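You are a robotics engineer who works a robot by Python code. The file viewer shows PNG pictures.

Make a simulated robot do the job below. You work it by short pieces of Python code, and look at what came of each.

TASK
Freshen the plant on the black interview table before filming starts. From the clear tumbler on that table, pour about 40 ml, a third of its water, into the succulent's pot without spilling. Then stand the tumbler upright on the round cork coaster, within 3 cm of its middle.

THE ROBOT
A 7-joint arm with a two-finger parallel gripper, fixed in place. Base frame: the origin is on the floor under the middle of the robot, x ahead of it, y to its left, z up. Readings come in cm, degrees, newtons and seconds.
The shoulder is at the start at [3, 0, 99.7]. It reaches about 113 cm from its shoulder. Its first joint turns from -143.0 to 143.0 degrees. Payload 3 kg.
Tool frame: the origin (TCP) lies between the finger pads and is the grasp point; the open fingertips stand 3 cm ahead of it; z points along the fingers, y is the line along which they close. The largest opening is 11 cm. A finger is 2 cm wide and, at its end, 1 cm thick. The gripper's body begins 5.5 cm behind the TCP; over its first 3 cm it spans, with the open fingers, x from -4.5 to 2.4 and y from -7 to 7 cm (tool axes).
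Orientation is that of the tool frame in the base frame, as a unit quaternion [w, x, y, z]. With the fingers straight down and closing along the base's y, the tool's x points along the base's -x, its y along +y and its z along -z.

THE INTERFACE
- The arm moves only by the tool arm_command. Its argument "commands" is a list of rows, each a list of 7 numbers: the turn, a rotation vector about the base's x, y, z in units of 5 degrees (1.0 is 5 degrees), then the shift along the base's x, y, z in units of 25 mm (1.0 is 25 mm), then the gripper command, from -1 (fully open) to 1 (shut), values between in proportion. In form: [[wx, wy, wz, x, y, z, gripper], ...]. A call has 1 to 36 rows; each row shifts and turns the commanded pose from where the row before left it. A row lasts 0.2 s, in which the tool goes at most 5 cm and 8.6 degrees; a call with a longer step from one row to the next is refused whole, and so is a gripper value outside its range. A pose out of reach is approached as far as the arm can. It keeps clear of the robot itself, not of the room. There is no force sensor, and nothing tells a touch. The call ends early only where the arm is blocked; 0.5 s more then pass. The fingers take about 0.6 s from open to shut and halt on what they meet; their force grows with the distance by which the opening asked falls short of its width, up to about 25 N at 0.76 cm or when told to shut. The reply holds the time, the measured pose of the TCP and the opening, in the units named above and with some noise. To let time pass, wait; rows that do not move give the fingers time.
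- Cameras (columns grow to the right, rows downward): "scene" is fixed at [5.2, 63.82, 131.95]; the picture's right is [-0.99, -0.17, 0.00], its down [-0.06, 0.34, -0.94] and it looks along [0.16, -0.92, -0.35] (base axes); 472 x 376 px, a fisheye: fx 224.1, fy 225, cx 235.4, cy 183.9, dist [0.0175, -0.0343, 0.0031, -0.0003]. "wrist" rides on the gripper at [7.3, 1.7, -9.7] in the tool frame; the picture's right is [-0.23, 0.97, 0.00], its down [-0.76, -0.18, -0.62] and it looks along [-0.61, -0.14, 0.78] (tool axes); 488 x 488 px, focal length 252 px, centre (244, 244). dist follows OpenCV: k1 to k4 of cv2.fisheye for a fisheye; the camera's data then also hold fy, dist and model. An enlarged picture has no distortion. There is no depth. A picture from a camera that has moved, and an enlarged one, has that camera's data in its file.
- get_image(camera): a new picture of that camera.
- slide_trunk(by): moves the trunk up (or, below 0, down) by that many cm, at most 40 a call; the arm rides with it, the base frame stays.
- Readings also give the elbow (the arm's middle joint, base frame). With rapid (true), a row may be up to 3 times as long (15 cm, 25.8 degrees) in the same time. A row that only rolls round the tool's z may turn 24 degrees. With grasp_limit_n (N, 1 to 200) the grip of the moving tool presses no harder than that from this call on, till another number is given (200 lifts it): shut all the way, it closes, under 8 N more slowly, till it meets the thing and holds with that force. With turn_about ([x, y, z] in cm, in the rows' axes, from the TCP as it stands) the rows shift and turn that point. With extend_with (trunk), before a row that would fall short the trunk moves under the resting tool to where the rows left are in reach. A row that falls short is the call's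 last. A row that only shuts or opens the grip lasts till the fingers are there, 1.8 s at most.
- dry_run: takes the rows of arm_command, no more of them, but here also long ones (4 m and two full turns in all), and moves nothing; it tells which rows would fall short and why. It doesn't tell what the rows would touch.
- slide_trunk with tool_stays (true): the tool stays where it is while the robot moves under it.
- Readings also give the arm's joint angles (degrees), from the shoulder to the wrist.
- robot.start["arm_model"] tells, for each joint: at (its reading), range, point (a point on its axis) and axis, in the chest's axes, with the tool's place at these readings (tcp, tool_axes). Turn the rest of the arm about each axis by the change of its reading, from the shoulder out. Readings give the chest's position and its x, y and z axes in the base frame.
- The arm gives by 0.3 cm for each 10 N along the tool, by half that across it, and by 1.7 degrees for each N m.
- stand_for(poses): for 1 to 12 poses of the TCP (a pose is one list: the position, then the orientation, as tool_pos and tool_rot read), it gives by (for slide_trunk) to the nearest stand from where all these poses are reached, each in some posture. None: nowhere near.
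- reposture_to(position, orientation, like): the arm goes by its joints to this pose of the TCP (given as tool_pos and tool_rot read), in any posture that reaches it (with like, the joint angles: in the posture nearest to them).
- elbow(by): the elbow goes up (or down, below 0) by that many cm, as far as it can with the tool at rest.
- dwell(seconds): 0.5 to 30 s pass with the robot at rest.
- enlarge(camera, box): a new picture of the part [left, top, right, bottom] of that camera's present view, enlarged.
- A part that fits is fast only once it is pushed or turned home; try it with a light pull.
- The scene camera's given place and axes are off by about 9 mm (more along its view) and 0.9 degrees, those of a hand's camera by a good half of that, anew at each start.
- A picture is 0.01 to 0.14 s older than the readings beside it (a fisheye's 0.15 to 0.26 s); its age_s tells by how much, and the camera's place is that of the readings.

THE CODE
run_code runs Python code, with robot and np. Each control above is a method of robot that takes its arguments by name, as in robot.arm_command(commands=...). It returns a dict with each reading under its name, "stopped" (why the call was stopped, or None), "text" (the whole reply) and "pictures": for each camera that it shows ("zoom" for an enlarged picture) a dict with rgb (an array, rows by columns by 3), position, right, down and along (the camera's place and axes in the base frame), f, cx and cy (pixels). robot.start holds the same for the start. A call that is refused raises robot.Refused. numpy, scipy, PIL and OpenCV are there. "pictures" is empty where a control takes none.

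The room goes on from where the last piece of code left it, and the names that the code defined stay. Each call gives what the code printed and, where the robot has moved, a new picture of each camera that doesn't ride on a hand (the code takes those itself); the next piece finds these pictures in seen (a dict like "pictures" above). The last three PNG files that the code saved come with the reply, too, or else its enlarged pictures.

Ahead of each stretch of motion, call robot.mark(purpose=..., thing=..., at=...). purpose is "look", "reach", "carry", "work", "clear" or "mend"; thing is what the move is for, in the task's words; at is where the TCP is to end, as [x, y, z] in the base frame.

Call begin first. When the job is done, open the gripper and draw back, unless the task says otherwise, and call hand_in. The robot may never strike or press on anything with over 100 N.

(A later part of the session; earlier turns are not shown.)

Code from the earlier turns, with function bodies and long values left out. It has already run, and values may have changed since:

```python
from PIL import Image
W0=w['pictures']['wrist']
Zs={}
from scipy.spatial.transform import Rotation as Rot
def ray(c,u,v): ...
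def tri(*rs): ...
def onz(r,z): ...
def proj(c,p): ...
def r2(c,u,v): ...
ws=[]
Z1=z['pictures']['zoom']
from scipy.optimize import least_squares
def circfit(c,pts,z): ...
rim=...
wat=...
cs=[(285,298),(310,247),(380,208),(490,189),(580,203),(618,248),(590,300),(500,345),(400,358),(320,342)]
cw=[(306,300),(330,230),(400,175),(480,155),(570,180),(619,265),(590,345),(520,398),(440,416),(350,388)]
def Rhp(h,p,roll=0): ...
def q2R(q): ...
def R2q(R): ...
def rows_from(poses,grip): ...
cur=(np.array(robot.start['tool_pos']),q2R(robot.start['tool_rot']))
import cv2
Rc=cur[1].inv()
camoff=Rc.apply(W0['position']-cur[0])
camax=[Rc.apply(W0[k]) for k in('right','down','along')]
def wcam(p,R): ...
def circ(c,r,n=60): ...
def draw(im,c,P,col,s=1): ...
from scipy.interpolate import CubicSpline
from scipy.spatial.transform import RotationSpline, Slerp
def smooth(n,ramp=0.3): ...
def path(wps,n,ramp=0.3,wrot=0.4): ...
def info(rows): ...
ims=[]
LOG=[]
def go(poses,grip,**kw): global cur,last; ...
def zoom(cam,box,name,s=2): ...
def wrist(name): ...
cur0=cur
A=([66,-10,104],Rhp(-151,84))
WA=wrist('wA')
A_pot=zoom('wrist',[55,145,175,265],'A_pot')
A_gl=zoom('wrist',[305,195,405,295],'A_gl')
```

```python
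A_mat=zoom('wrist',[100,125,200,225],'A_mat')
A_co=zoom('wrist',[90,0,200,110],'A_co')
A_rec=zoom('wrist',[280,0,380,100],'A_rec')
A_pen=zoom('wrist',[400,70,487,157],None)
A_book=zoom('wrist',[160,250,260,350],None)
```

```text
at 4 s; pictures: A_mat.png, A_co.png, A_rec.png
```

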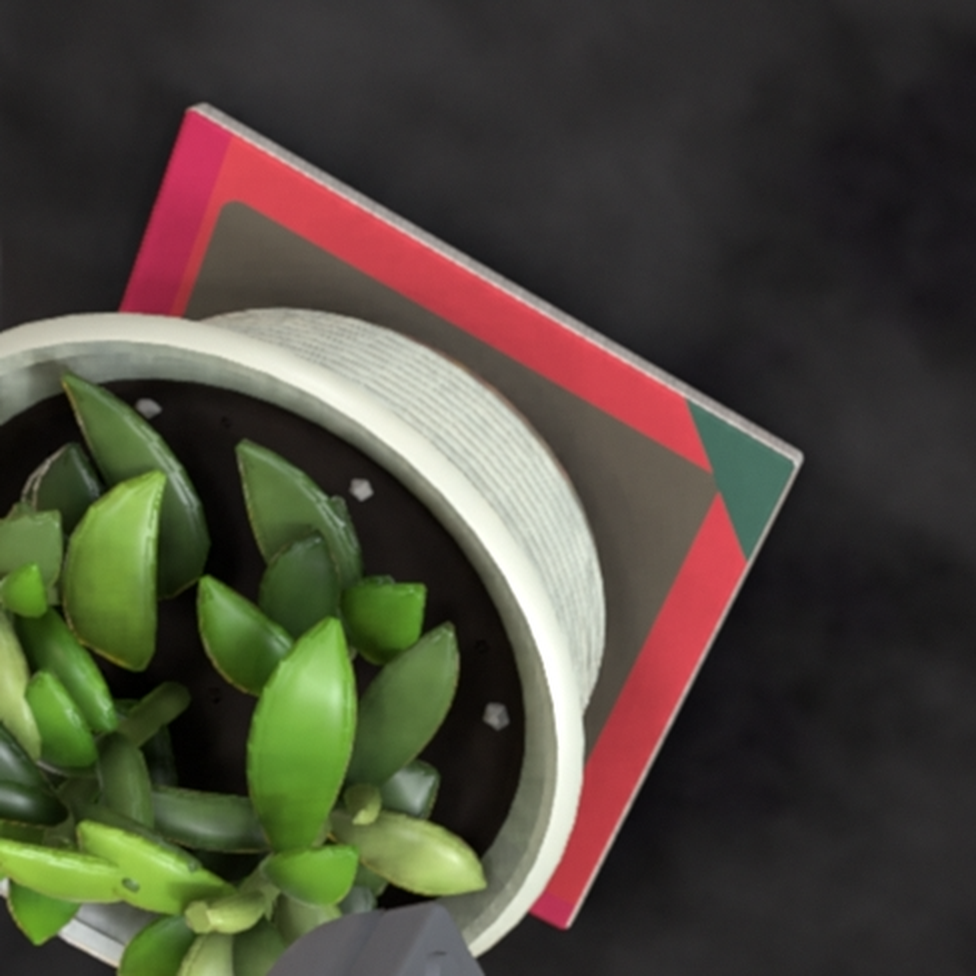

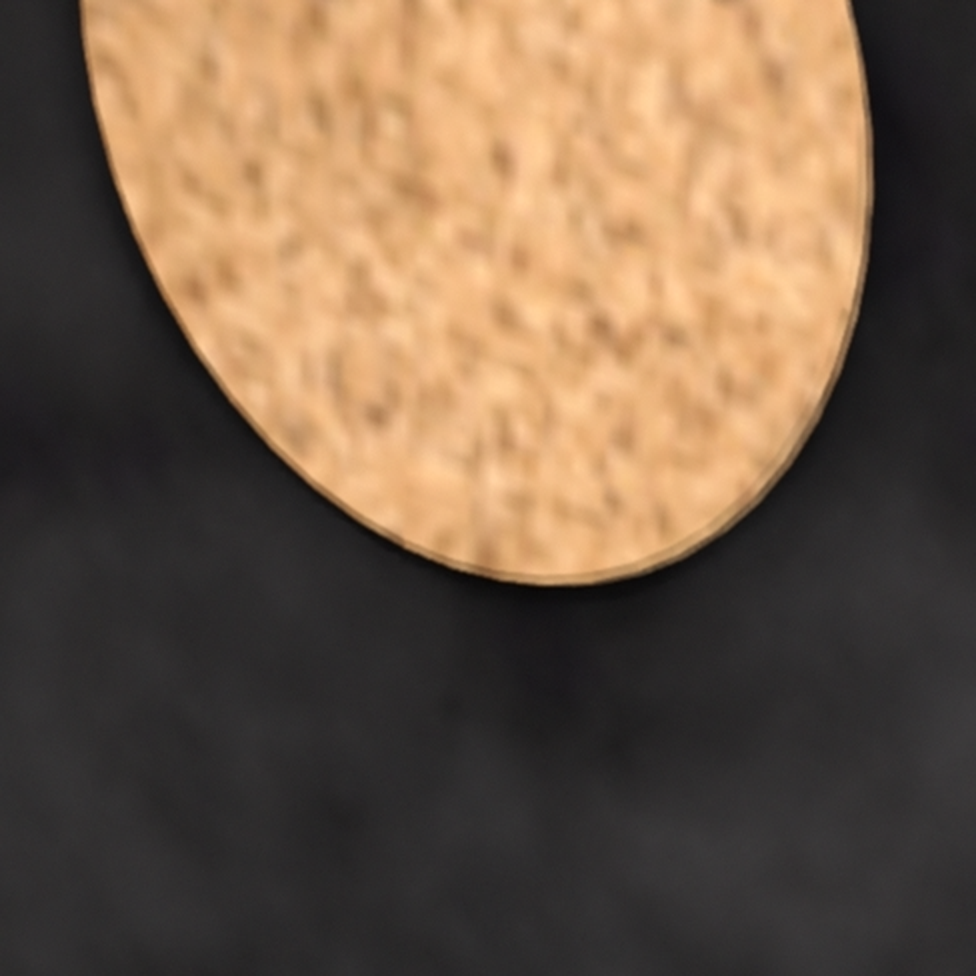

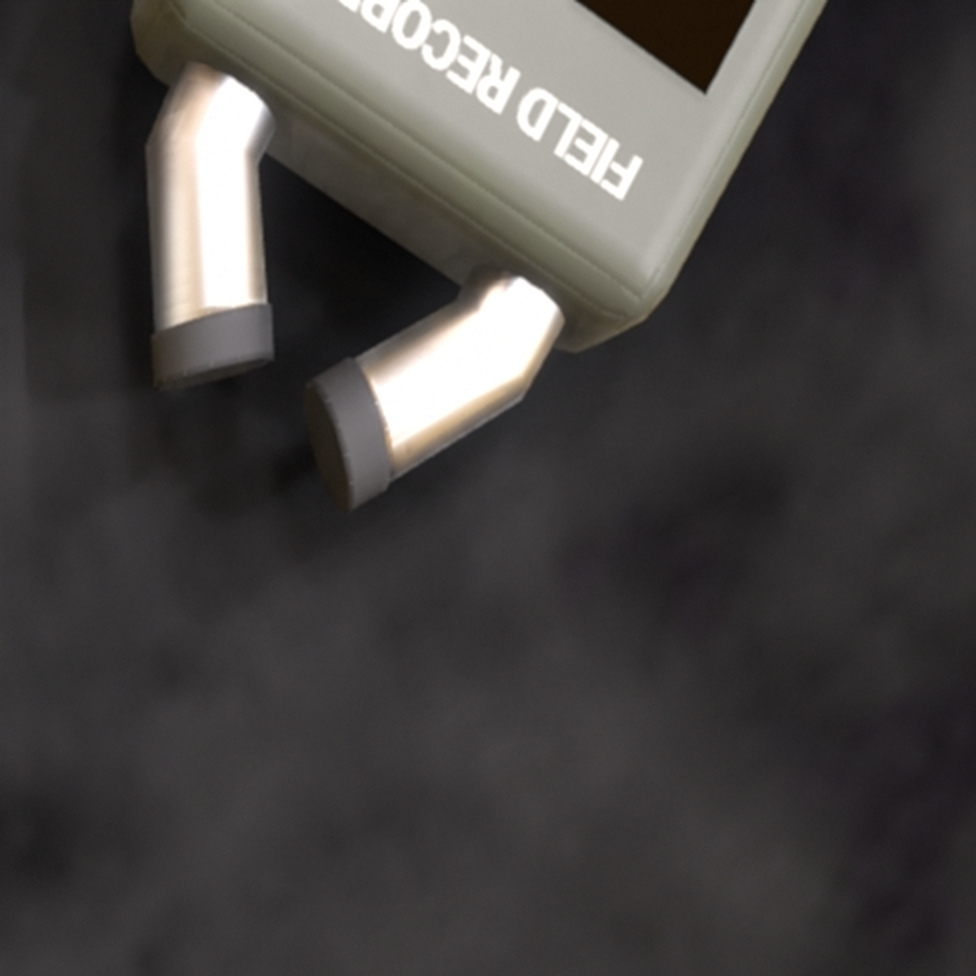

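```python
S_pen=zoom('scene',[105,270,140,305],None)
S_grip=zoom('scene',[90,140,150,200],'S_grip')
Image.fromarray(np.hstack([A_pen['rgb'],A_book['rgb']])).resize((1952,976),Image.LANCZOS).save('pb.png')
Image.fromarray(S_pen['rgb']).resize((944,944),Image.LANCZOS).save('S_pen.png')
```

```text
at 4 s; pictures: S_grip.png, pb.png, S_pen.png
```

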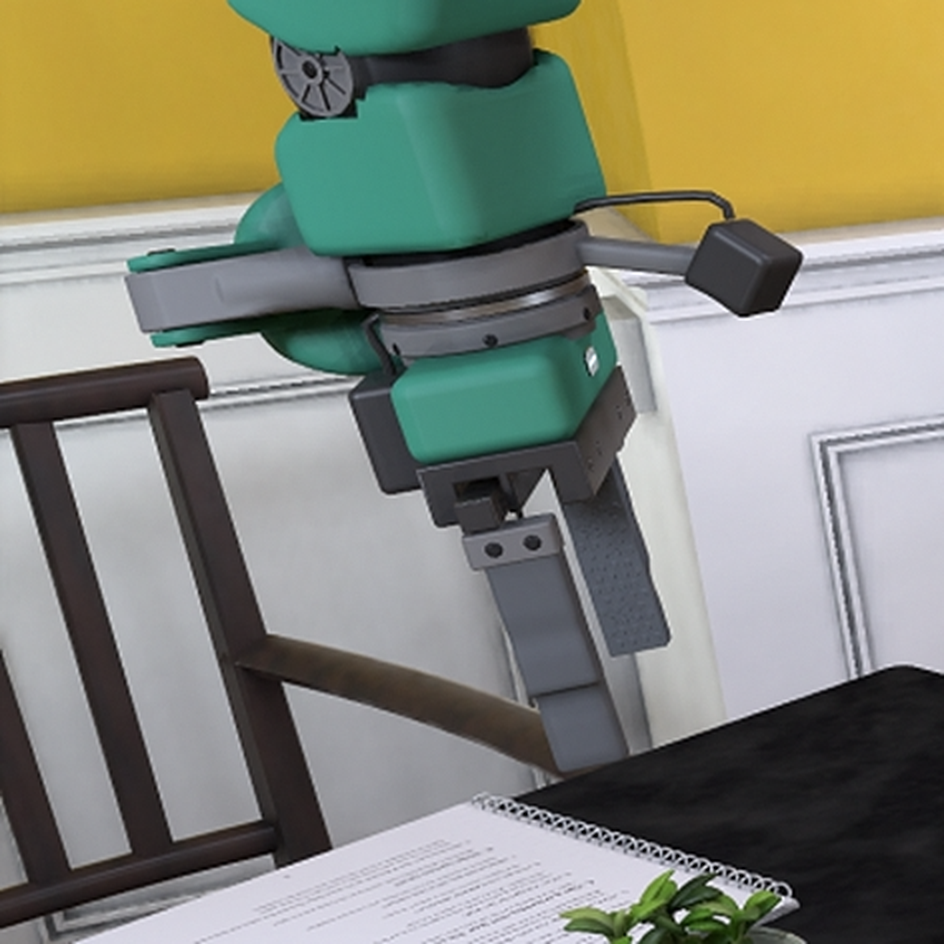

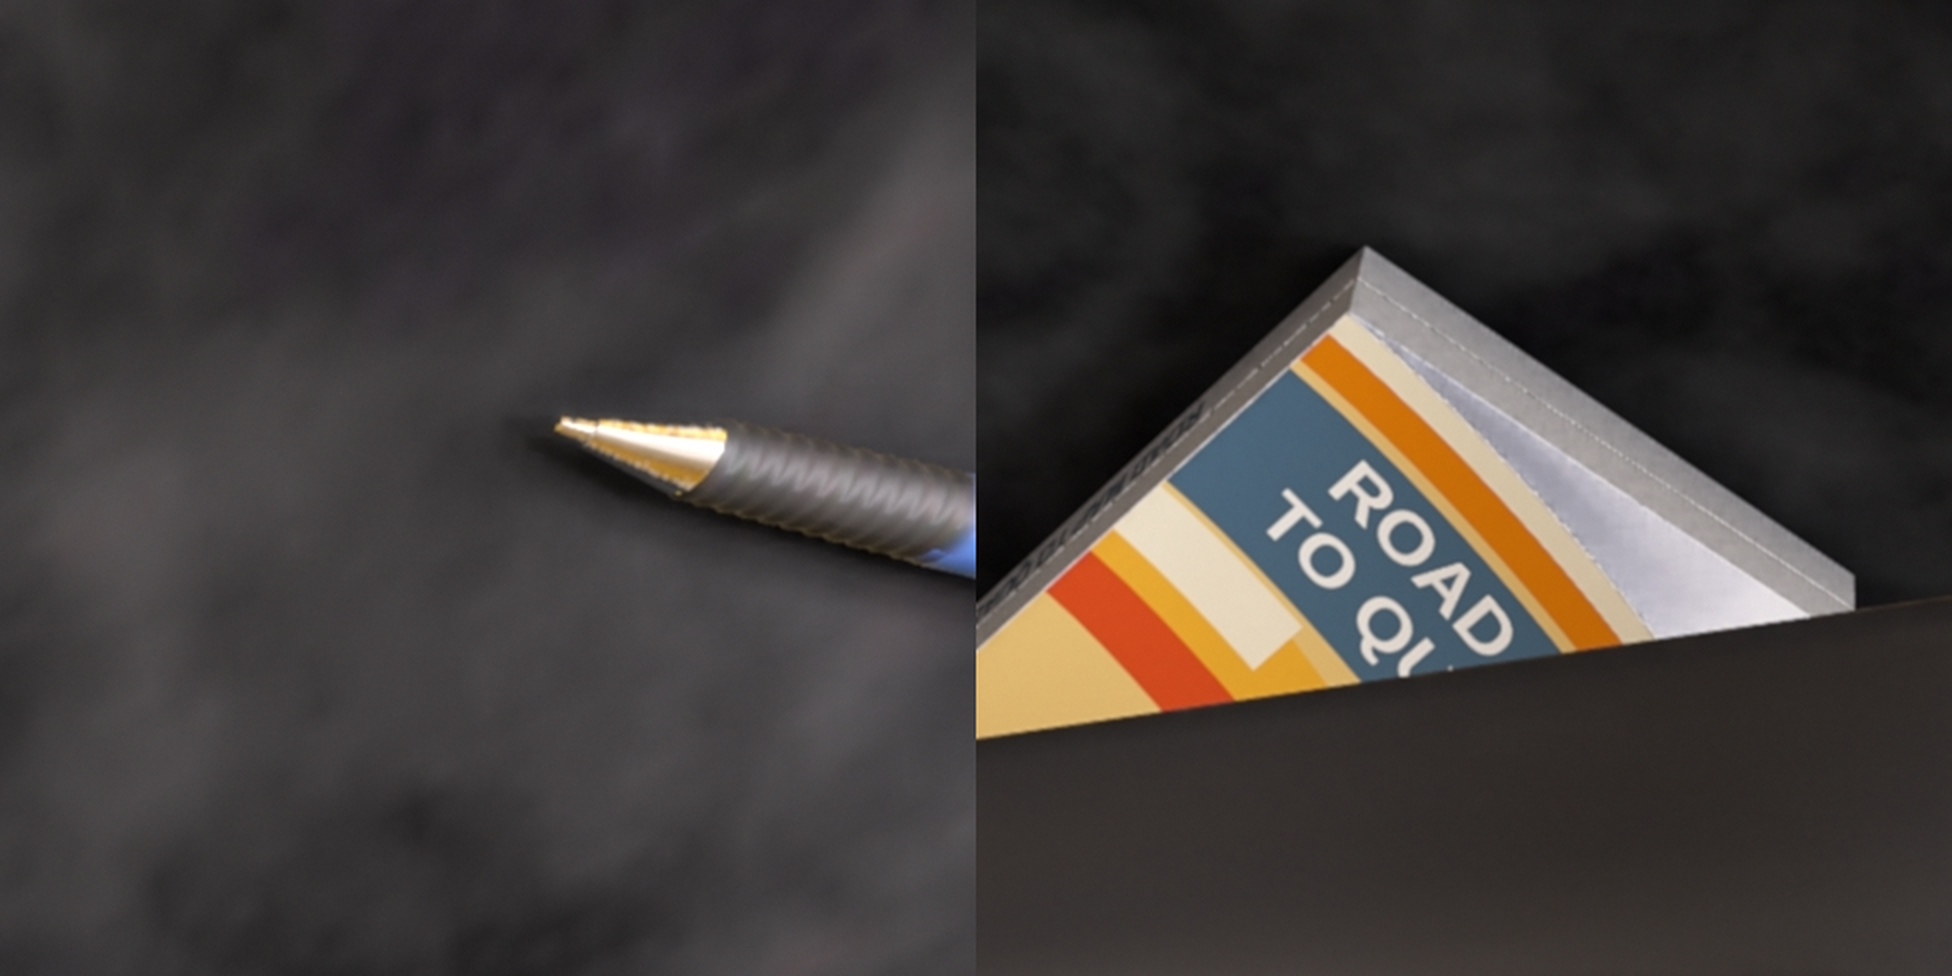

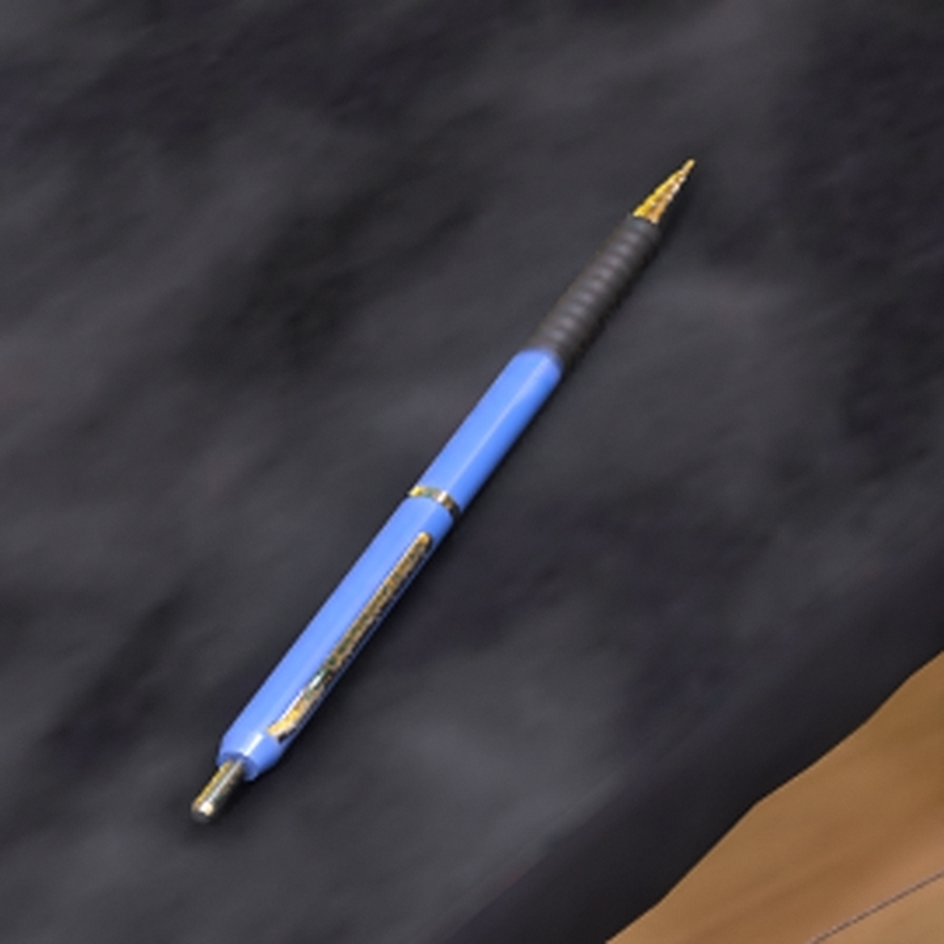

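```python
def corr(c,x,poseid=None):
    # x: scene(6), wrist(6), then 6 for each stop
    o=dict(c)
    if np.allclose(c['position'],[5.2,63.82,131.95],atol=.05):
        dR=Rot.from_rotvec(np.radians(x[:3])); o['position']=c['position']+x[3:6]
    else:
        p,R=c['tool']; dR=Rot.from_rotvec(R.apply(np.radians(x[6:9]))); o['position']=c['position']+R.apply(x[9:12])
        for i,s in enumerate(STOPS):
            if np.allclose(s[0],p) and len(x)>=18+6*i:
                e=x[12+6*i:18+6*i]; eR=Rot.from_rotvec(np.radians(e[:3])); dR=eR*dR; o['position']=p+eR.apply(o['position']-p)+e[3:]
    for k in('right','down','along'): o[k]=dR.apply(c[k])
    return o
STOPS=[cur0,cur]
PT={'mat1':[(Zs['pot'],751,532),(ws[0],424,616),(A_mat,192,109)],
'mat2':[(Zs['pot'],499,680),(ws[0],677,625),(A_mat,796,463)],
'mat3':[(Zs['pot'],280,609),(A_mat,567,928)],
'd1':[(Zs['coast'],271,664),(ws[1],525,653),(A_rec,706,94)],
'd2':[(Zs['coast'],396,548),(ws[1],284,667)],
'd3':[(Zs['coast'],493,571),(ws[1],329,536)],
'd4':[(Zs['coast'],369,688),(ws[1],580,522)],
'pen':[(S_pen,692,160),(A_pen,558,424)],
'b1':[(Zs['glass'],706,88),(A_book,390,246)],
'b1t':[(Zs['glass'],690,31),(A_book,372,314)],
'b2':[(Zs['glass'],191,296),(A_book,878,576)]}
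CI={'coaster':[(Zs['coast'],cs),(ws[0],cw),(A_co,[(83,20),(105,150),(170,300),(260,430),(400,540),(550,577),(680,553),(790,450),(850,320),(866,180),(850,20)])],
'grim':[(Zs['glass'],rim),(A_gl,[(600,449),(500,462),(420,495),(340,556),(280,632),(264,710),(285,790),(350,850),(470,879),(580,866),(690,818),(770,740)])],
'gwat':[(Zs['glass'],wat),(A_gl,[(505,316),(420,323),(330,362),(250,430),(211,520),(230,605),(310,668),(400,682),(500,658),(590,598),(640,525)])],
'prim':[(Zs['pot'],[(318,422),(330,441),(370,457),(430,461),(500,452),(570,430),(630,399),(662,370),(668,350),(655,329),(625,316),(592,310),(330,395)]),(A_pot,[(470,97),(380,108),(300,153),(245,220),(226,310),(245,410),(295,505),(440,632),(780,622),(830,560),(852,470)])]}
def rayres(o,d,P): 
    v=P-o; return np.cross(v/np.linalg.norm(v),d)
def circres(c,pts,C):
    o=c['position']; D=np.array([r2(c,*q)[1] for q in pts]); P=o+D*((C[2]-o[2])/D[:,2])[:,None]
    v=P[:,:2]-C[:2]; n=np.linalg.norm(v,axis=1); u=v/n[:,None]
    t=np.c_[-u[:,1],u[:,0],0*n]; N=np.cross(t,D); N/=np.linalg.norm(N,axis=1)[:,None]
    return (n-C[3])*np.abs((N[:,:2]*u).sum(1))/np.linalg.norm(P-o,axis=1)
C0={'coaster':[57,-25,74,5],'grim':[76.5,10.6,82.5,4],'gwat':[76.5,10.6,77.8,3.6],'prim':[77,-24,81,5],'gbase':[76.5,10.6,74,3.6],'ginb':[76.5,10.6,74.5,3.5]}
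TP=[] # (picture, tool pose, tool point, u, v)
def BA():
    global X,PP,CC
    nx=12+6*len(STOPS); pn=list(PT); cn=list(CI)
    x0=np.r_[np.zeros(nx),np.concatenate([tri(*[r2(*o) for o in PT[k]])[0] for k in pn]),np.concatenate([C0[k] for k in cn])]
    sig=np.r_[[.55]*3,[.6]*3,[.35]*3,[.35]*3,([.08]*3+[.05]*3)*len(STOPS)]
    def f(v):
        x=v[:nx]; res=[x/sig]; cache={}
        def cc(c):
            if id(c) not in cache: cache[id(c)]=corr(c,x)
            return cache[id(c)]
        for i,k in enumerate(pn):
            for c,a,b in PT[k]: res.append(rayres(*r2(cc(c),a,b),v[nx+3*i:nx+3*i+3])/0.0012)
        for i,k in enumerate(cn):
            for c,pts in CI[k]: res.append(circres(cc(c),pts,v[nx+3*len(pn)+4*i:][:4])/0.002)
        for c,(p,R),q,a,b,s in TP: res.append(rayres(*r2(cc(c),a,b),p+R.apply(q))/s)
        return np.concatenate(res)
    r=least_squares(f,x0); v=r.x; X=v[:nx]
    sd=np.sqrt(np.diag(np.linalg.inv(r.jac.T@r.jac)))
    print('rms',np.sqrt(np.mean(r.fun**2)),'max',np.abs(r.fun).max(),'X',X)
    PP={k:v[nx+3*i:][:3] for i,k in enumerate(pn)}; CC={k:v[nx+3*len(pn)+4*i:][:4] for i,k in enumerate(cn)}
    for i,k in enumerate(pn): print(k,PP[k],sd[nx+3*i:][:3])
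    for i,k in enumerate(cn): print(k,CC[k],sd[nx+3*len(pn)+4*i:][:4])
BA()
for c,nm in ((corr(S_grip,X),'S'),(corr(WA,X),'W')):
    for q in [(1,5.5,3),(-1,5.5,3),(1,6.5,3),(-1,6.5,3),(1,-5.5,3),(-1,-5.5,3)]:
        print(nm,q,proj(c,cur[0]+cur[1].apply(q))*2+.5)
S_h=zoom('scene',[92,140,127,175],'S_h')
Image.fromarray(Z1['rgb'][0:80,360:440]).resize((800,800),Image.LANCZOS).save('z1c.png')
```

```text
rms 0.2563931825569032 max 0.8966343411433255 X [-0.37 -0.45 -0.4   0.1   0.19  0.49 -0.14  0.28 -0.31  0.1   0.02  0.19
  0.    0.01  0.01  0.    0.   -0.    0.    0.01  0.01 -0.   -0.   -0.  ]
mat1 [ 70.72 -27.83  75.57] [0.42 0.43 0.4 ]
mat2 [ 73.4  -18.44  75.54] [0.42 0.39 0.41]
mat3 [ 82.75 -21.07  75.59] [0.49 0.43 0.49]
d1 [49.93 -3.13 77.86] [0.29 0.3  0.38]
d2 [49.08 -8.21 77.9 ] [0.3  0.33 0.38]
d3 [46.19 -7.73 77.86] [0.29 0.32 0.38]
d4 [47.03 -2.69 77.88] [0.29 0.31 0.39]
pen [54.52 14.66 75.53] [0.29 0.28 0.4 ]
b1 [ 93.09 -11.84  75.07] [0.55 0.41 0.49]
b1t [ 93.02 -11.84  77.26] [0.54 0.41 0.48]
b2 [99.21  0.48 75.08] [0.56 0.39 0.48]
coaster [ 56.12 -25.4   75.62   5.02] [0.35 0.39 0.38 0.04]
grim [76.23 10.32 84.22  4.01] [0.37 0.31 0.38 0.04]
gwat [76.28 10.32 79.49  3.59] [0.38 0.32 0.4  0.04]
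prim [ 76.4  -24.53  82.27   5.05] [0.44 0.43 0.41 0.05]
S (1, 5.5, 3) [[626.54 753.3 ]]
S (-1, 5.5, 3) [[560.68 767.32]]
S (1, 6.5, 3) [[622.53 764.05]]
S (-1, 6.5, 3) [[555.94 778.29]]
S (1, -5.5, 3) [[665.66 648.39]]
S (-1, -5.5, 3) [[606.9  660.34]]
W (1, 5.5, 3) [[680.66 353.39]]
W (-1, 5.5, 3) [[680.07 418.28]]
W (1, 6.5, 3) [[720.31 345.22]]
W (-1, 6.5, 3) [[716.36 411.43]]
W (1, -5.5, 3) [[293.11 433.2 ]]
W (-1, -5.5, 3) [[322.03 485.91]]
at 4 s; pictures: S_h.png, z1c.png
```

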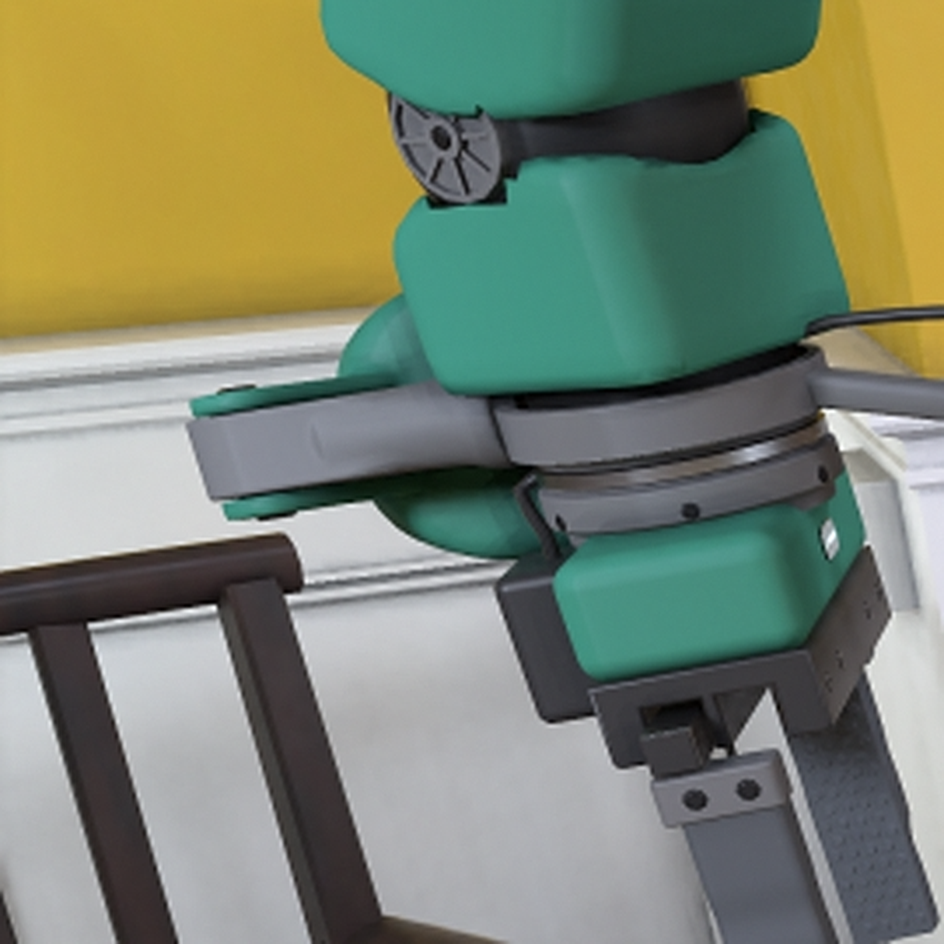

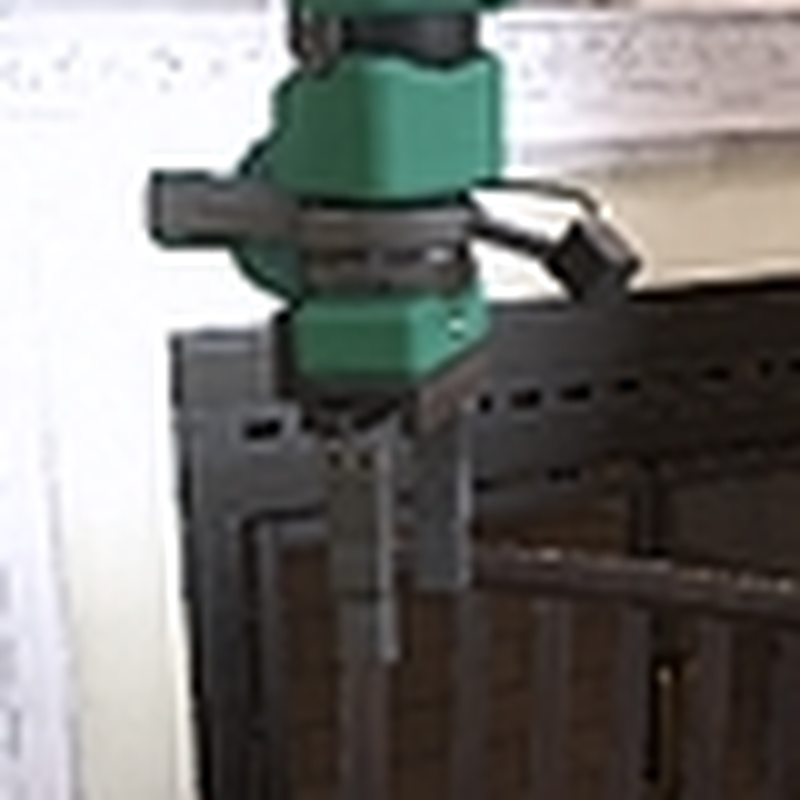

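```python
curA=cur
TP+= [(S_grip,curA,(1,5.5,3),628,752,.003),(S_grip,curA,(1,-5.5,3),668,644,.003),(S_grip,curA,(-1,-5.5,3),612,656,.003)]
BA()
cP=corr(A_pot,X); cS=corr(Zs['pot'],X)
LV=[]
for a,b in [((643,353),(508,368)),((770,573),(357,431)),((527,742),(268,364)),((350,535),(476,235)),((234,445),(535,240)),((502,231),(593,368)),((222,253),(623,272)),((298,246),(612,268)),((420,148),(644,355)),((277,570),(478,250)),((403,624),(320,296)),((740,357),(488,425)),((533,320),(545,366)),((525,600),(403,292))]:
    p,e=tri(r2(cP,*a),r2(cS,*b)); LV.append(p); print(a,b,p,p-CC['prim'][:3],round(e[0],2))
print('inner rim',circfit(cP,[(470,121),(380,133),(300,180),(250,290),(270,410),(790,560),(828,470),(800,330),(700,215),(600,147)],82.4))
# protrusion, in the plane tool y=0
c=corr(S_h,X)
for uv in [(190,420),(210,498),(228,518),(340,370),(400,295),(380,505),(450,548),(520,555),(497,590),(545,720),(395,240),(322,20)]:
    o,d=r2(c,*uv); o=curA[1].inv().apply(o-curA[0]); d=curA[1].inv().apply(d)
    print(uv,o-d*o[1]/d[1],d)
# top-down map
def topmap(c,z,x0,y0,half,n=800):
    gx,gy=np.meshgrid(np.linspace(-half,half,n),np.linspace(half,-half,n))
    uv=proj(c,np.c_[gx.ravel()+x0,gy.ravel()+y0,np.full(n*n,z)]).astype(np.float32).reshape(n,n,2)
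    return cv2.remap(c['rgb'],uv[...,0],uv[...,1],cv2.INTER_CUBIC)
im=topmap(cP,82.3,*CC['prim'][:2],8)
for p in LV:
    q=((p[:2]-CC['prim'][:2])*[1,-1]*50+400).astype(int); cv2.circle(im,tuple(map(int,q)),4,(255,0,0),-1); cv2.putText(im,'%.1f'%(p[2]-CC['prim'][2]),tuple(map(int,q+5)),0,.6,(255,255,0),2)
Image.fromarray(im).save('top.png')
```

```text
rms 0.2542493112263457 max 1.031530613325801 X [-0.37 -0.41 -0.35  0.1   0.2   0.45 -0.15  0.29 -0.36  0.02  0.03  0.25
  0.    0.01  0.01  0.    0.   -0.    0.    0.01  0.01  0.   -0.   -0.  ]
mat1 [ 70.78 -27.77  75.49] [0.34 0.41 0.32]
mat2 [ 73.45 -18.38  75.45] [0.35 0.36 0.33]
mat3 [ 82.81 -21.01  75.5 ] [0.43 0.4  0.4 ]
d1 [49.97 -3.08 77.79] [0.24 0.28 0.31]
d2 [49.13 -8.17 77.83] [0.25 0.31 0.31]
d3 [46.24 -7.69 77.79] [0.23 0.31 0.31]
d4 [47.07 -2.64 77.81] [0.23 0.3  0.31]
pen [54.55 14.72 75.45] [0.26 0.24 0.34]
b1 [ 93.15 -11.76  74.97] [0.49 0.36 0.4 ]
b1t [ 93.08 -11.76  77.16] [0.48 0.36 0.39]
b2 [99.26  0.57 74.98] [0.51 0.32 0.39]
coaster [ 56.18 -25.35  75.55   5.02] [0.28 0.37 0.3  0.04]
grim [76.26 10.39 84.14  4.01] [0.33 0.25 0.29 0.04]
gwat [76.31 10.39 79.4   3.59] [0.34 0.25 0.31 0.04]
prim [ 76.46 -24.47  82.18   5.05] [0.37 0.4  0.31 0.05]
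(643, 353) (508, 368) [ 74.14 -22.3   83.93] [-2.32  2.17  1.75] 0.03
(770, 573) (357, 431) [ 78.3  -20.53  82.36] [1.84 3.94 0.18] 0.02
(527, 742) (268, 364) [ 83.73 -24.43  82.16] [ 7.27  0.05 -0.02] 0.51
(350, 535) (476, 235) [ 76.81 -25.31  86.83] [ 0.35 -0.83  4.65] 0.02
(234, 445) (535, 240) [ 76.53 -27.56  85.65] [ 0.07 -3.08  3.47] 0.0
(502, 231) (593, 368) [ 73.36 -25.01  82.64] [-3.11 -0.53  0.46] 0.01
(222, 253) (623, 272) [ 74.15 -28.3   84.36] [-2.31 -3.82  2.18] 0.02
(298, 246) (612, 268) [ 73.28 -26.68  85.32] [-3.18 -2.2   3.14] 0.04
(420, 148) (644, 355) [ 72.45 -26.29  82.53] [-4.01 -1.82  0.35] 0.02
(277, 570) (478, 250) [ 78.59 -27.26  85.31] [ 2.13 -2.78  3.12] 0.17
(403, 624) (320, 296) [ 81.09 -25.24  84.33] [ 4.63 -0.77  2.15] 1.26
(740, 357) (488, 425) [ 74.44 -21.31  82.48] [-2.02  3.17  0.3 ] 0.01
(533, 320) (545, 366) [ 74.55 -24.39  82.93] [-1.92  0.09  0.74] 0.0
(525, 600) (403, 292) [ 77.91 -23.18  85.79] [1.45 1.29 3.6 ] 0.06
inner rim (array([ 76.23, -24.41,   4.6 ]), np.float64(0.0908133379968099))
(190, 420) [ -9.48   0.   -13.94] [-0.3  -0.95  0.13]
(210, 498) [ -9.67   0.   -12.15] [-0.3  -0.94  0.14]
(228, 518) [ -9.47   0.   -11.64] [-0.3  -0.94  0.15]
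(340, 370) [ -6.25   0.   -14.53] [-0.27 -0.96  0.12]
(400, 295) [ -4.56   0.   -15.98] [-0.25 -0.96  0.11]
(380, 505) [ -6.43   0.   -11.37] [-0.27 -0.95  0.15]
(450, 548) [ -5.36   0.   -10.12] [-0.26 -0.95  0.16]
(520, 555) [-4.01  0.   -9.69] [-0.24 -0.95  0.17]
(497, 590) [-4.72  0.   -8.97] [-0.25 -0.95  0.18]
(545, 720) [-4.69  0.   -5.71] [-0.25 -0.95  0.21]
(395, 240) [ -4.28   0.   -17.19] [-0.25 -0.96  0.09]
(322, 20) [ -4.18   0.   -22.1 ] [-0.25 -0.97  0.04]
at 4 s; pictures: top.png
```

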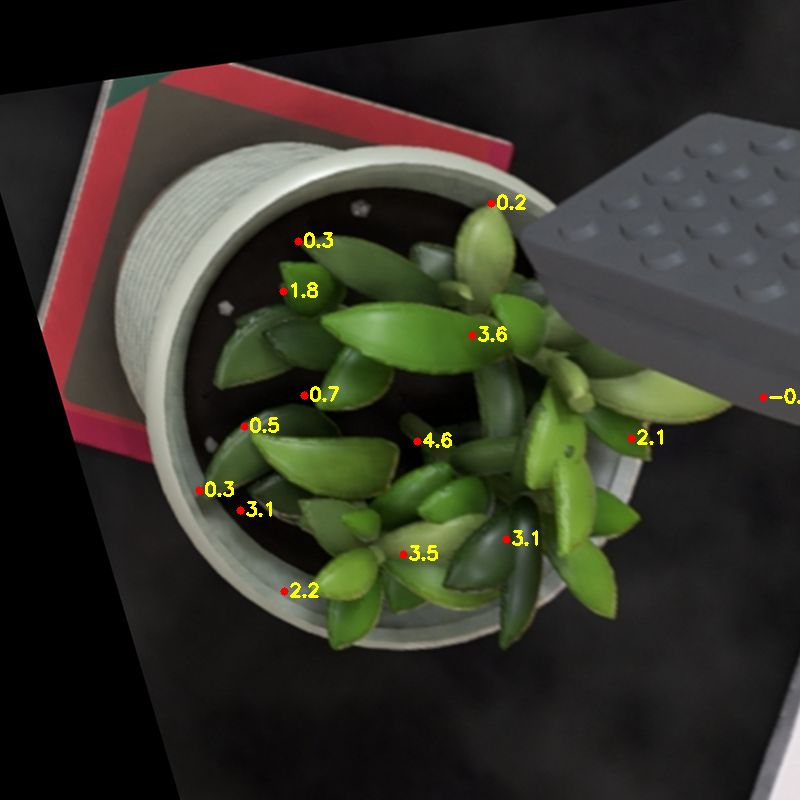

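```python
def boxpts(x,y,z,st=0.7):
    a=[np.linspace(*r,max(2,int((r[1]-r[0])/st)+1)) for r in (x,y,z)]
    return np.array(np.meshgrid(*a)).reshape(3,-1).T
def hand(w=11):
    return np.vstack([boxpts((-1,1),(w/2,w/2+1.2),(-5.5,3),.4),boxpts((-1,1),(-w/2-1.2,-w/2),(-5.5,3),.4),boxpts((-4.7,2.4),(-7,7),(-9,-5.5)),boxpts((-4.5,4.5),(-4.5,4.5),(-22,-9),1.5),boxpts((-10.5,-4),(-4,4),(-14.2,-11.5),1),boxpts((6,10),(0,4),(-13,-9.5),1)])
H=hand(); ZT=74.98
def cyl_d(P,c,r,z0,z1):
    dr=np.linalg.norm(P[:,:2]-c[:2],axis=1)-r; dz=np.maximum(P[:,2]-z1,z0-P[:,2])
    return np.where((dr>0)&(dz>0),np.hypot(dr,dz),np.maximum(dr,dz)).min()
HG,PG=-45,32
RG=Rhp(HG,PG); hd=np.array([np.cos(np.radians(HG)),np.sin(np.radians(HG)),0]); zt=RG.apply([0,0,1])
G=np.array([*CC['grim'][:2],ZT+5.9])-1.0*hd
B=(G-10*zt,RG)
pa=path([cur,([65.5,7,99],Rhp(-98,58)),([67,17,91.5],Rhp(-55,36)),B],22)
for p,R in pa+[(G-k*zt,RG) for k in (8,6,4,2,0)]:
    P=p+R.apply(H); print(p,round(cyl_d(P,CC['grim'],4,ZT,84.2),2),round(P[:,2].min()-ZT,2))
info(rows_from(pa,-1))
L=np.array([76.4,-24.45,86.7])-1.5*hd
rest=[(G,RG),(G+[0,0,10],RG),(L-9*hd+[0,0,3],RG),(L-5*hd+[0,0,3],Rhp(HG,PG+35)),(L-4*hd+[0,0,3],Rhp(HG,PG+72)),(L-9*hd+[0,0,3],RG),([56,-25,88],Rhp(-35,PG)),([56,-25,81],Rhp(-35,PG)),([49,-20,88],Rhp(-35,PG))]
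print(robot.dry_run(commands=rows_from(pa+rest,-1))['text'])
```

```text
[ 65.84 -10.05 103.91] 22.63 25.83
[ 65.84  -9.88 103.86] 22.54 25.78
[ 65.84  -9.37 103.72] 22.3 25.59
[ 65.83  -8.53 103.47] 21.91 25.27
[ 65.83  -7.35 103.14] 21.41 24.84
[ 65.82  -5.82 102.7 ] 20.82 24.31
[ 65.81  -3.96 102.16] 20.07 23.71
[ 65.78  -1.78 101.54] 19.14 23.05
[ 65.74   0.46 100.89] 17.03 22.43
[ 65.68   2.72 100.24] 15.09 21.86
[65.59  4.99 99.58] 13.29 21.35
[65.49  7.26 98.92] 11.9 20.86
[65.37  9.53 98.23] 11.18 20.09
[65.31 11.69 97.42] 10.51 19.28
[65.38 13.64 96.4 ] 9.68 18.31
[65.67 15.25 95.06] 8.84 17.11
[66.23 16.41 93.36] 7.94 15.59
[66.99 17.   91.52] 6.93 13.97
[67.82 17.18 89.73] 6.02 12.22
[68.55 17.18 88.21] 5.31 10.74
[69.11 17.14 87.09] 4.85 9.47
[69.45 17.11 86.41] 4.66 8.66
[69.56 17.09 86.18] 4.61 8.39
[70.76 15.9  85.12] 3.25 7.33
[71.96 14.7  84.06] 2.27 6.27
[73.16 13.5  83.  ] 1.66 5.21
[74.36 12.3  81.94] 1.5 4.15
[75.56 11.1  80.88] 1.22 3.09
22 rows max turn 8.105398543812115 max shift 2.3754470566657475
would fall short: row 31 (row 31: joint 4 at its end (1 is at the shoulder); short by 5.0 cm and 0.0 degrees; the last pose is in reach with the trunk moved by 10.0 cm; with extend_with the robot looks for a place from which the rows are in reach)
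at 4 s; pictures: scene
```

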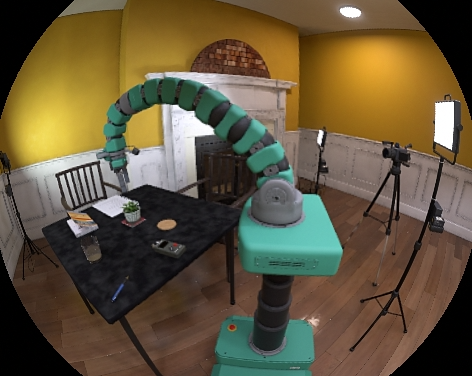

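```python
robot.mark(purpose='reach',thing='clear tumbler',at=[float(v) for v in G])
pa=path([cur,([65.5,7,99],Rhp(-98,58)),([67,17,91.5],Rhp(-55,36)),B],23)
go(pa,-1); curB=cur
WB=wrist('wB')
c=corr(WB,X); uv=proj(c,np.vstack([circ(CC['grim'][:3],4),circ([*CC['grim'][:2],ZT],3.6)])); lo=uv.min(0)-12; hi=uv.max(0)+12; print(lo,hi)
B_gl=zoom('wrist',[*lo,*hi],'B_gl')
S_B=zoom('scene',[45,200,125,280],'S_B')
```

```text
23 rows max turn 7.752989911472453 max shift 2.2772474767774185
time: 9.2
tool_pos: [69.5, 17.28, 86.27]
tool_rot: [0.184, 0.809, -0.337, 0.445]
width: 10.97
joint angles: [3.0, 25.0, -29.4, 13.9, -49.8, 21.6, -49.8]
elbow: [41.57, 23.87, 117.26]
joints allow a turn about the tool's z of: [220.0, -130.0]
trunk travel left (down, up): [-37.5, 11.5]
chest position: [0.21, 0.03, 108.28]
chest axes: [[1.0, 0.0, -0.0007], [0.0, 1.0, 0.0], [0.0007, 0.0, 1.0]]
err [-0.06  0.19  0.09] [ 0.39  0.21 -0.16]
[164.57  68.22] [302.06 236.16]
at 9 s; pictures: scene, wB.png, B_gl.png, S_B.png
```

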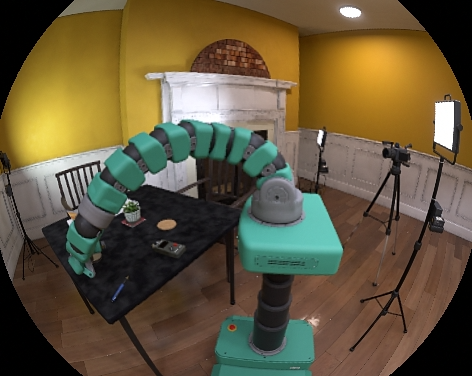

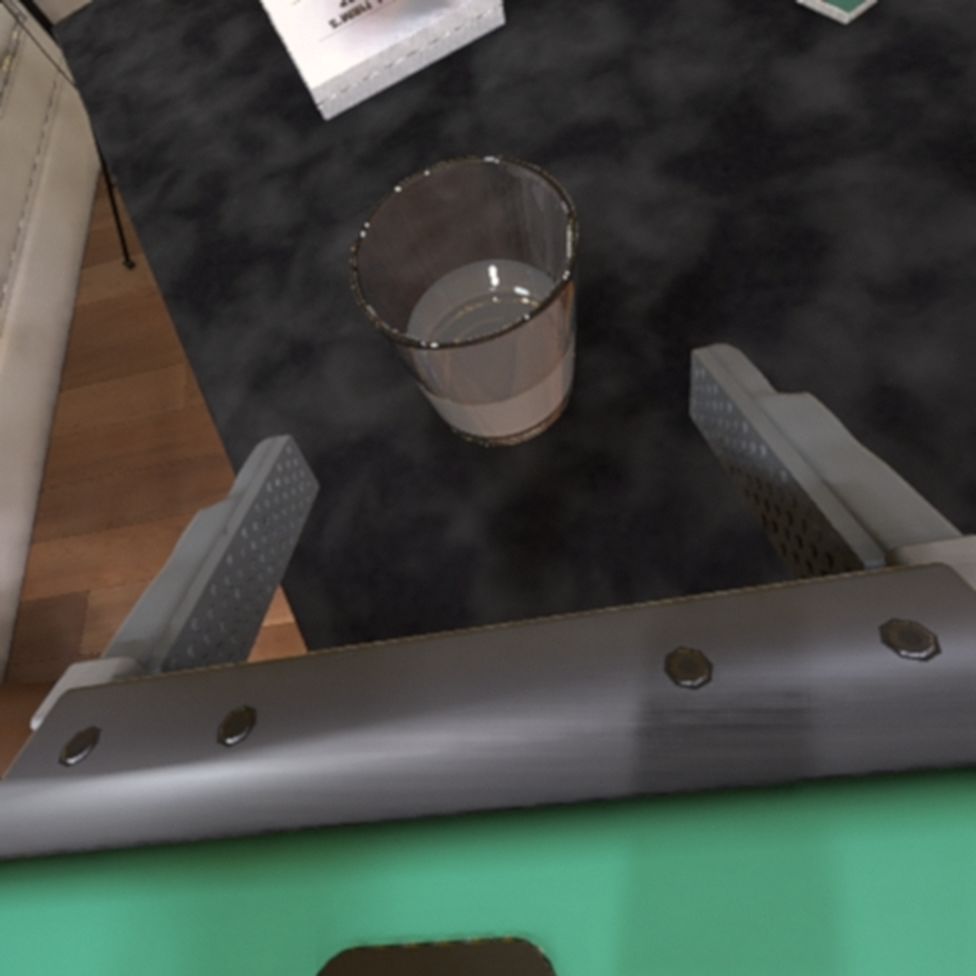

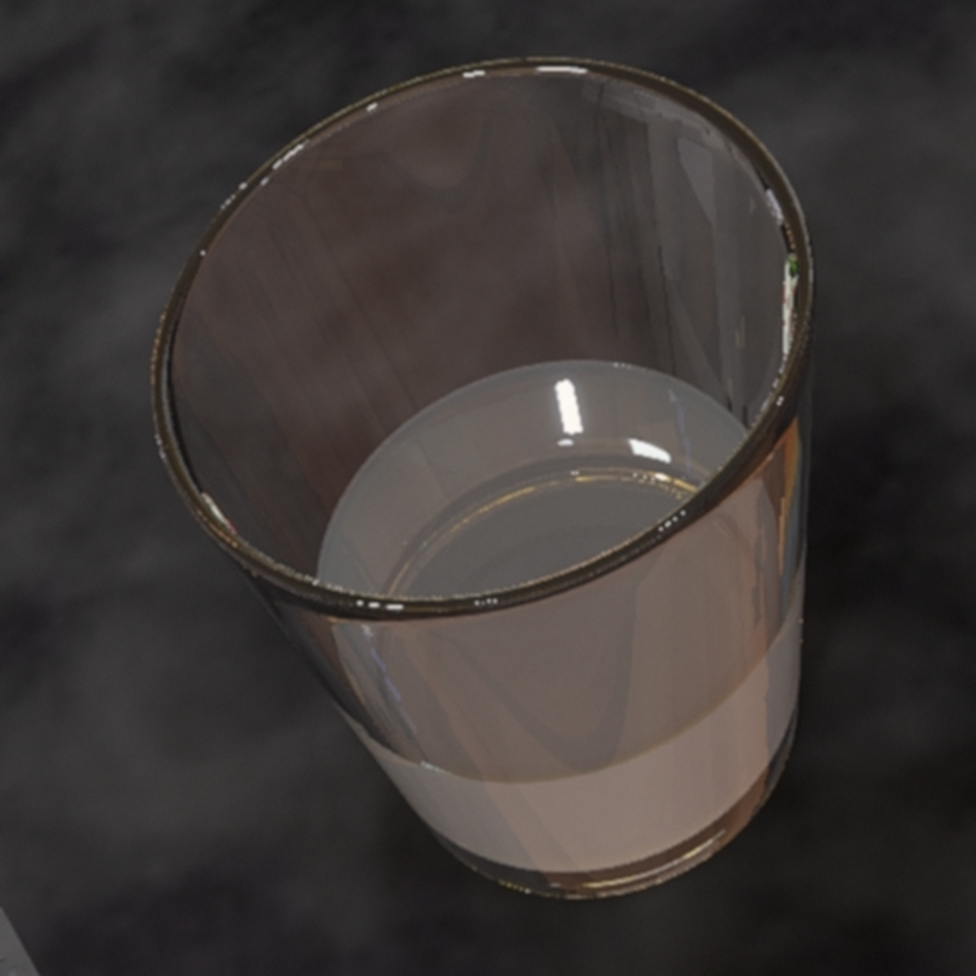

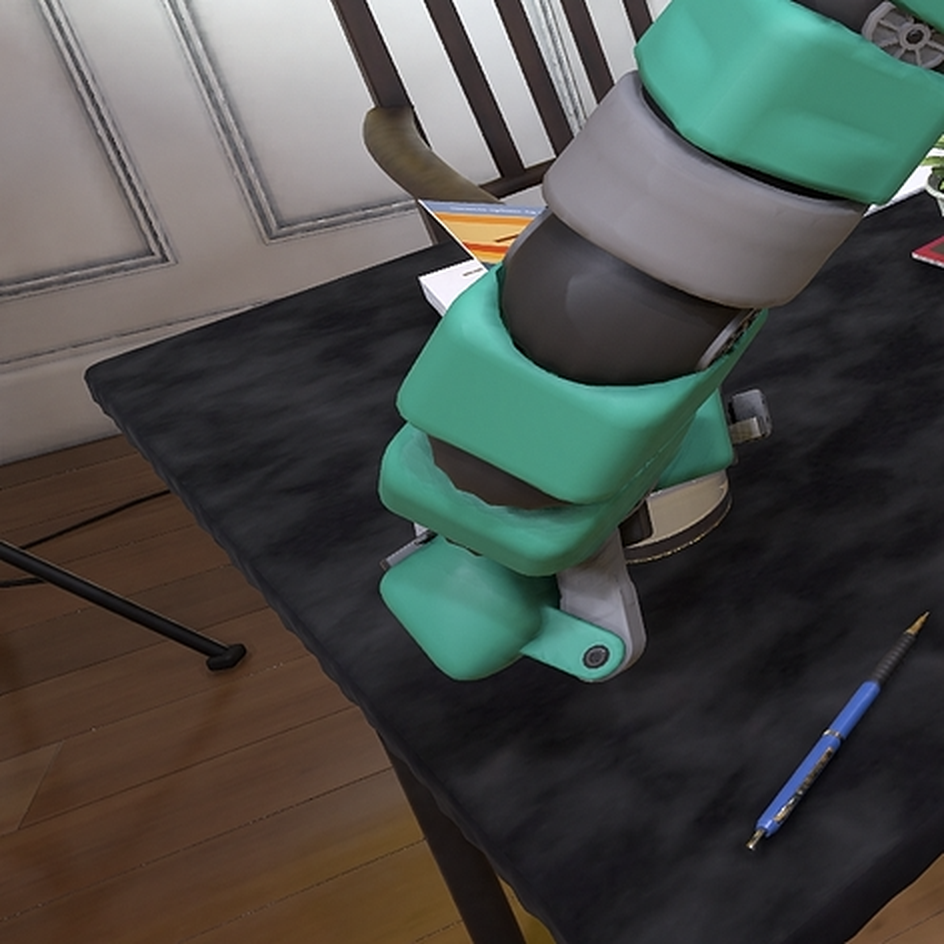

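```python
B_book=zoom('wrist',[140,0,270,70],'B_book'); B_mat=zoom('wrist',[390,0,460,70],'B_mat')
def toolray(c,tp,u,v):
    o,d=r2(corr(c,X),u,v); return tp[1].inv().apply(o-tp[0]),tp[1].inv().apply(d)
print('bolt',tri(toolray(S_h,curA,237,390),toolray(S_B,curB,596,656)))
for uv in [(455,680),(380,590),(600,683),(640,665),(520,660),(420,655)]:
    o,d=toolray(S_B,curB,*uv); print(uv,[o+d*(z-o[2])/d[2] for z in (-14,-12)])
```

```text
bolt (array([ -8.45,   0.06, -14.45]), [np.float64(0.09390052472655813), np.float64(0.0939005247265508)])
(455, 680) [array([ -7.42,  -4.57, -14.  ]), array([ -7.53,  -5.02, -12.  ])]
(380, 590) [array([ -2.81,  -6.29, -14.  ]), array([ -2.8 ,  -6.78, -12.  ])]
(600, 683) [array([ -9.74,  -0.04, -14.  ]), array([ -9.91,  -0.36, -12.  ])]
(640, 665) [array([ -9.63,   1.41, -14.  ]), array([ -9.8 ,   1.13, -12.  ])]
(520, 660) [array([ -7.58,  -2.45, -14.  ]), array([ -7.7 ,  -2.84, -12.  ])]
(420, 655) [array([ -5.93,  -5.48, -14.  ]), array([ -6.01,  -5.94, -12.  ])]
at 9 s; pictures: B_book.png, B_mat.png
```

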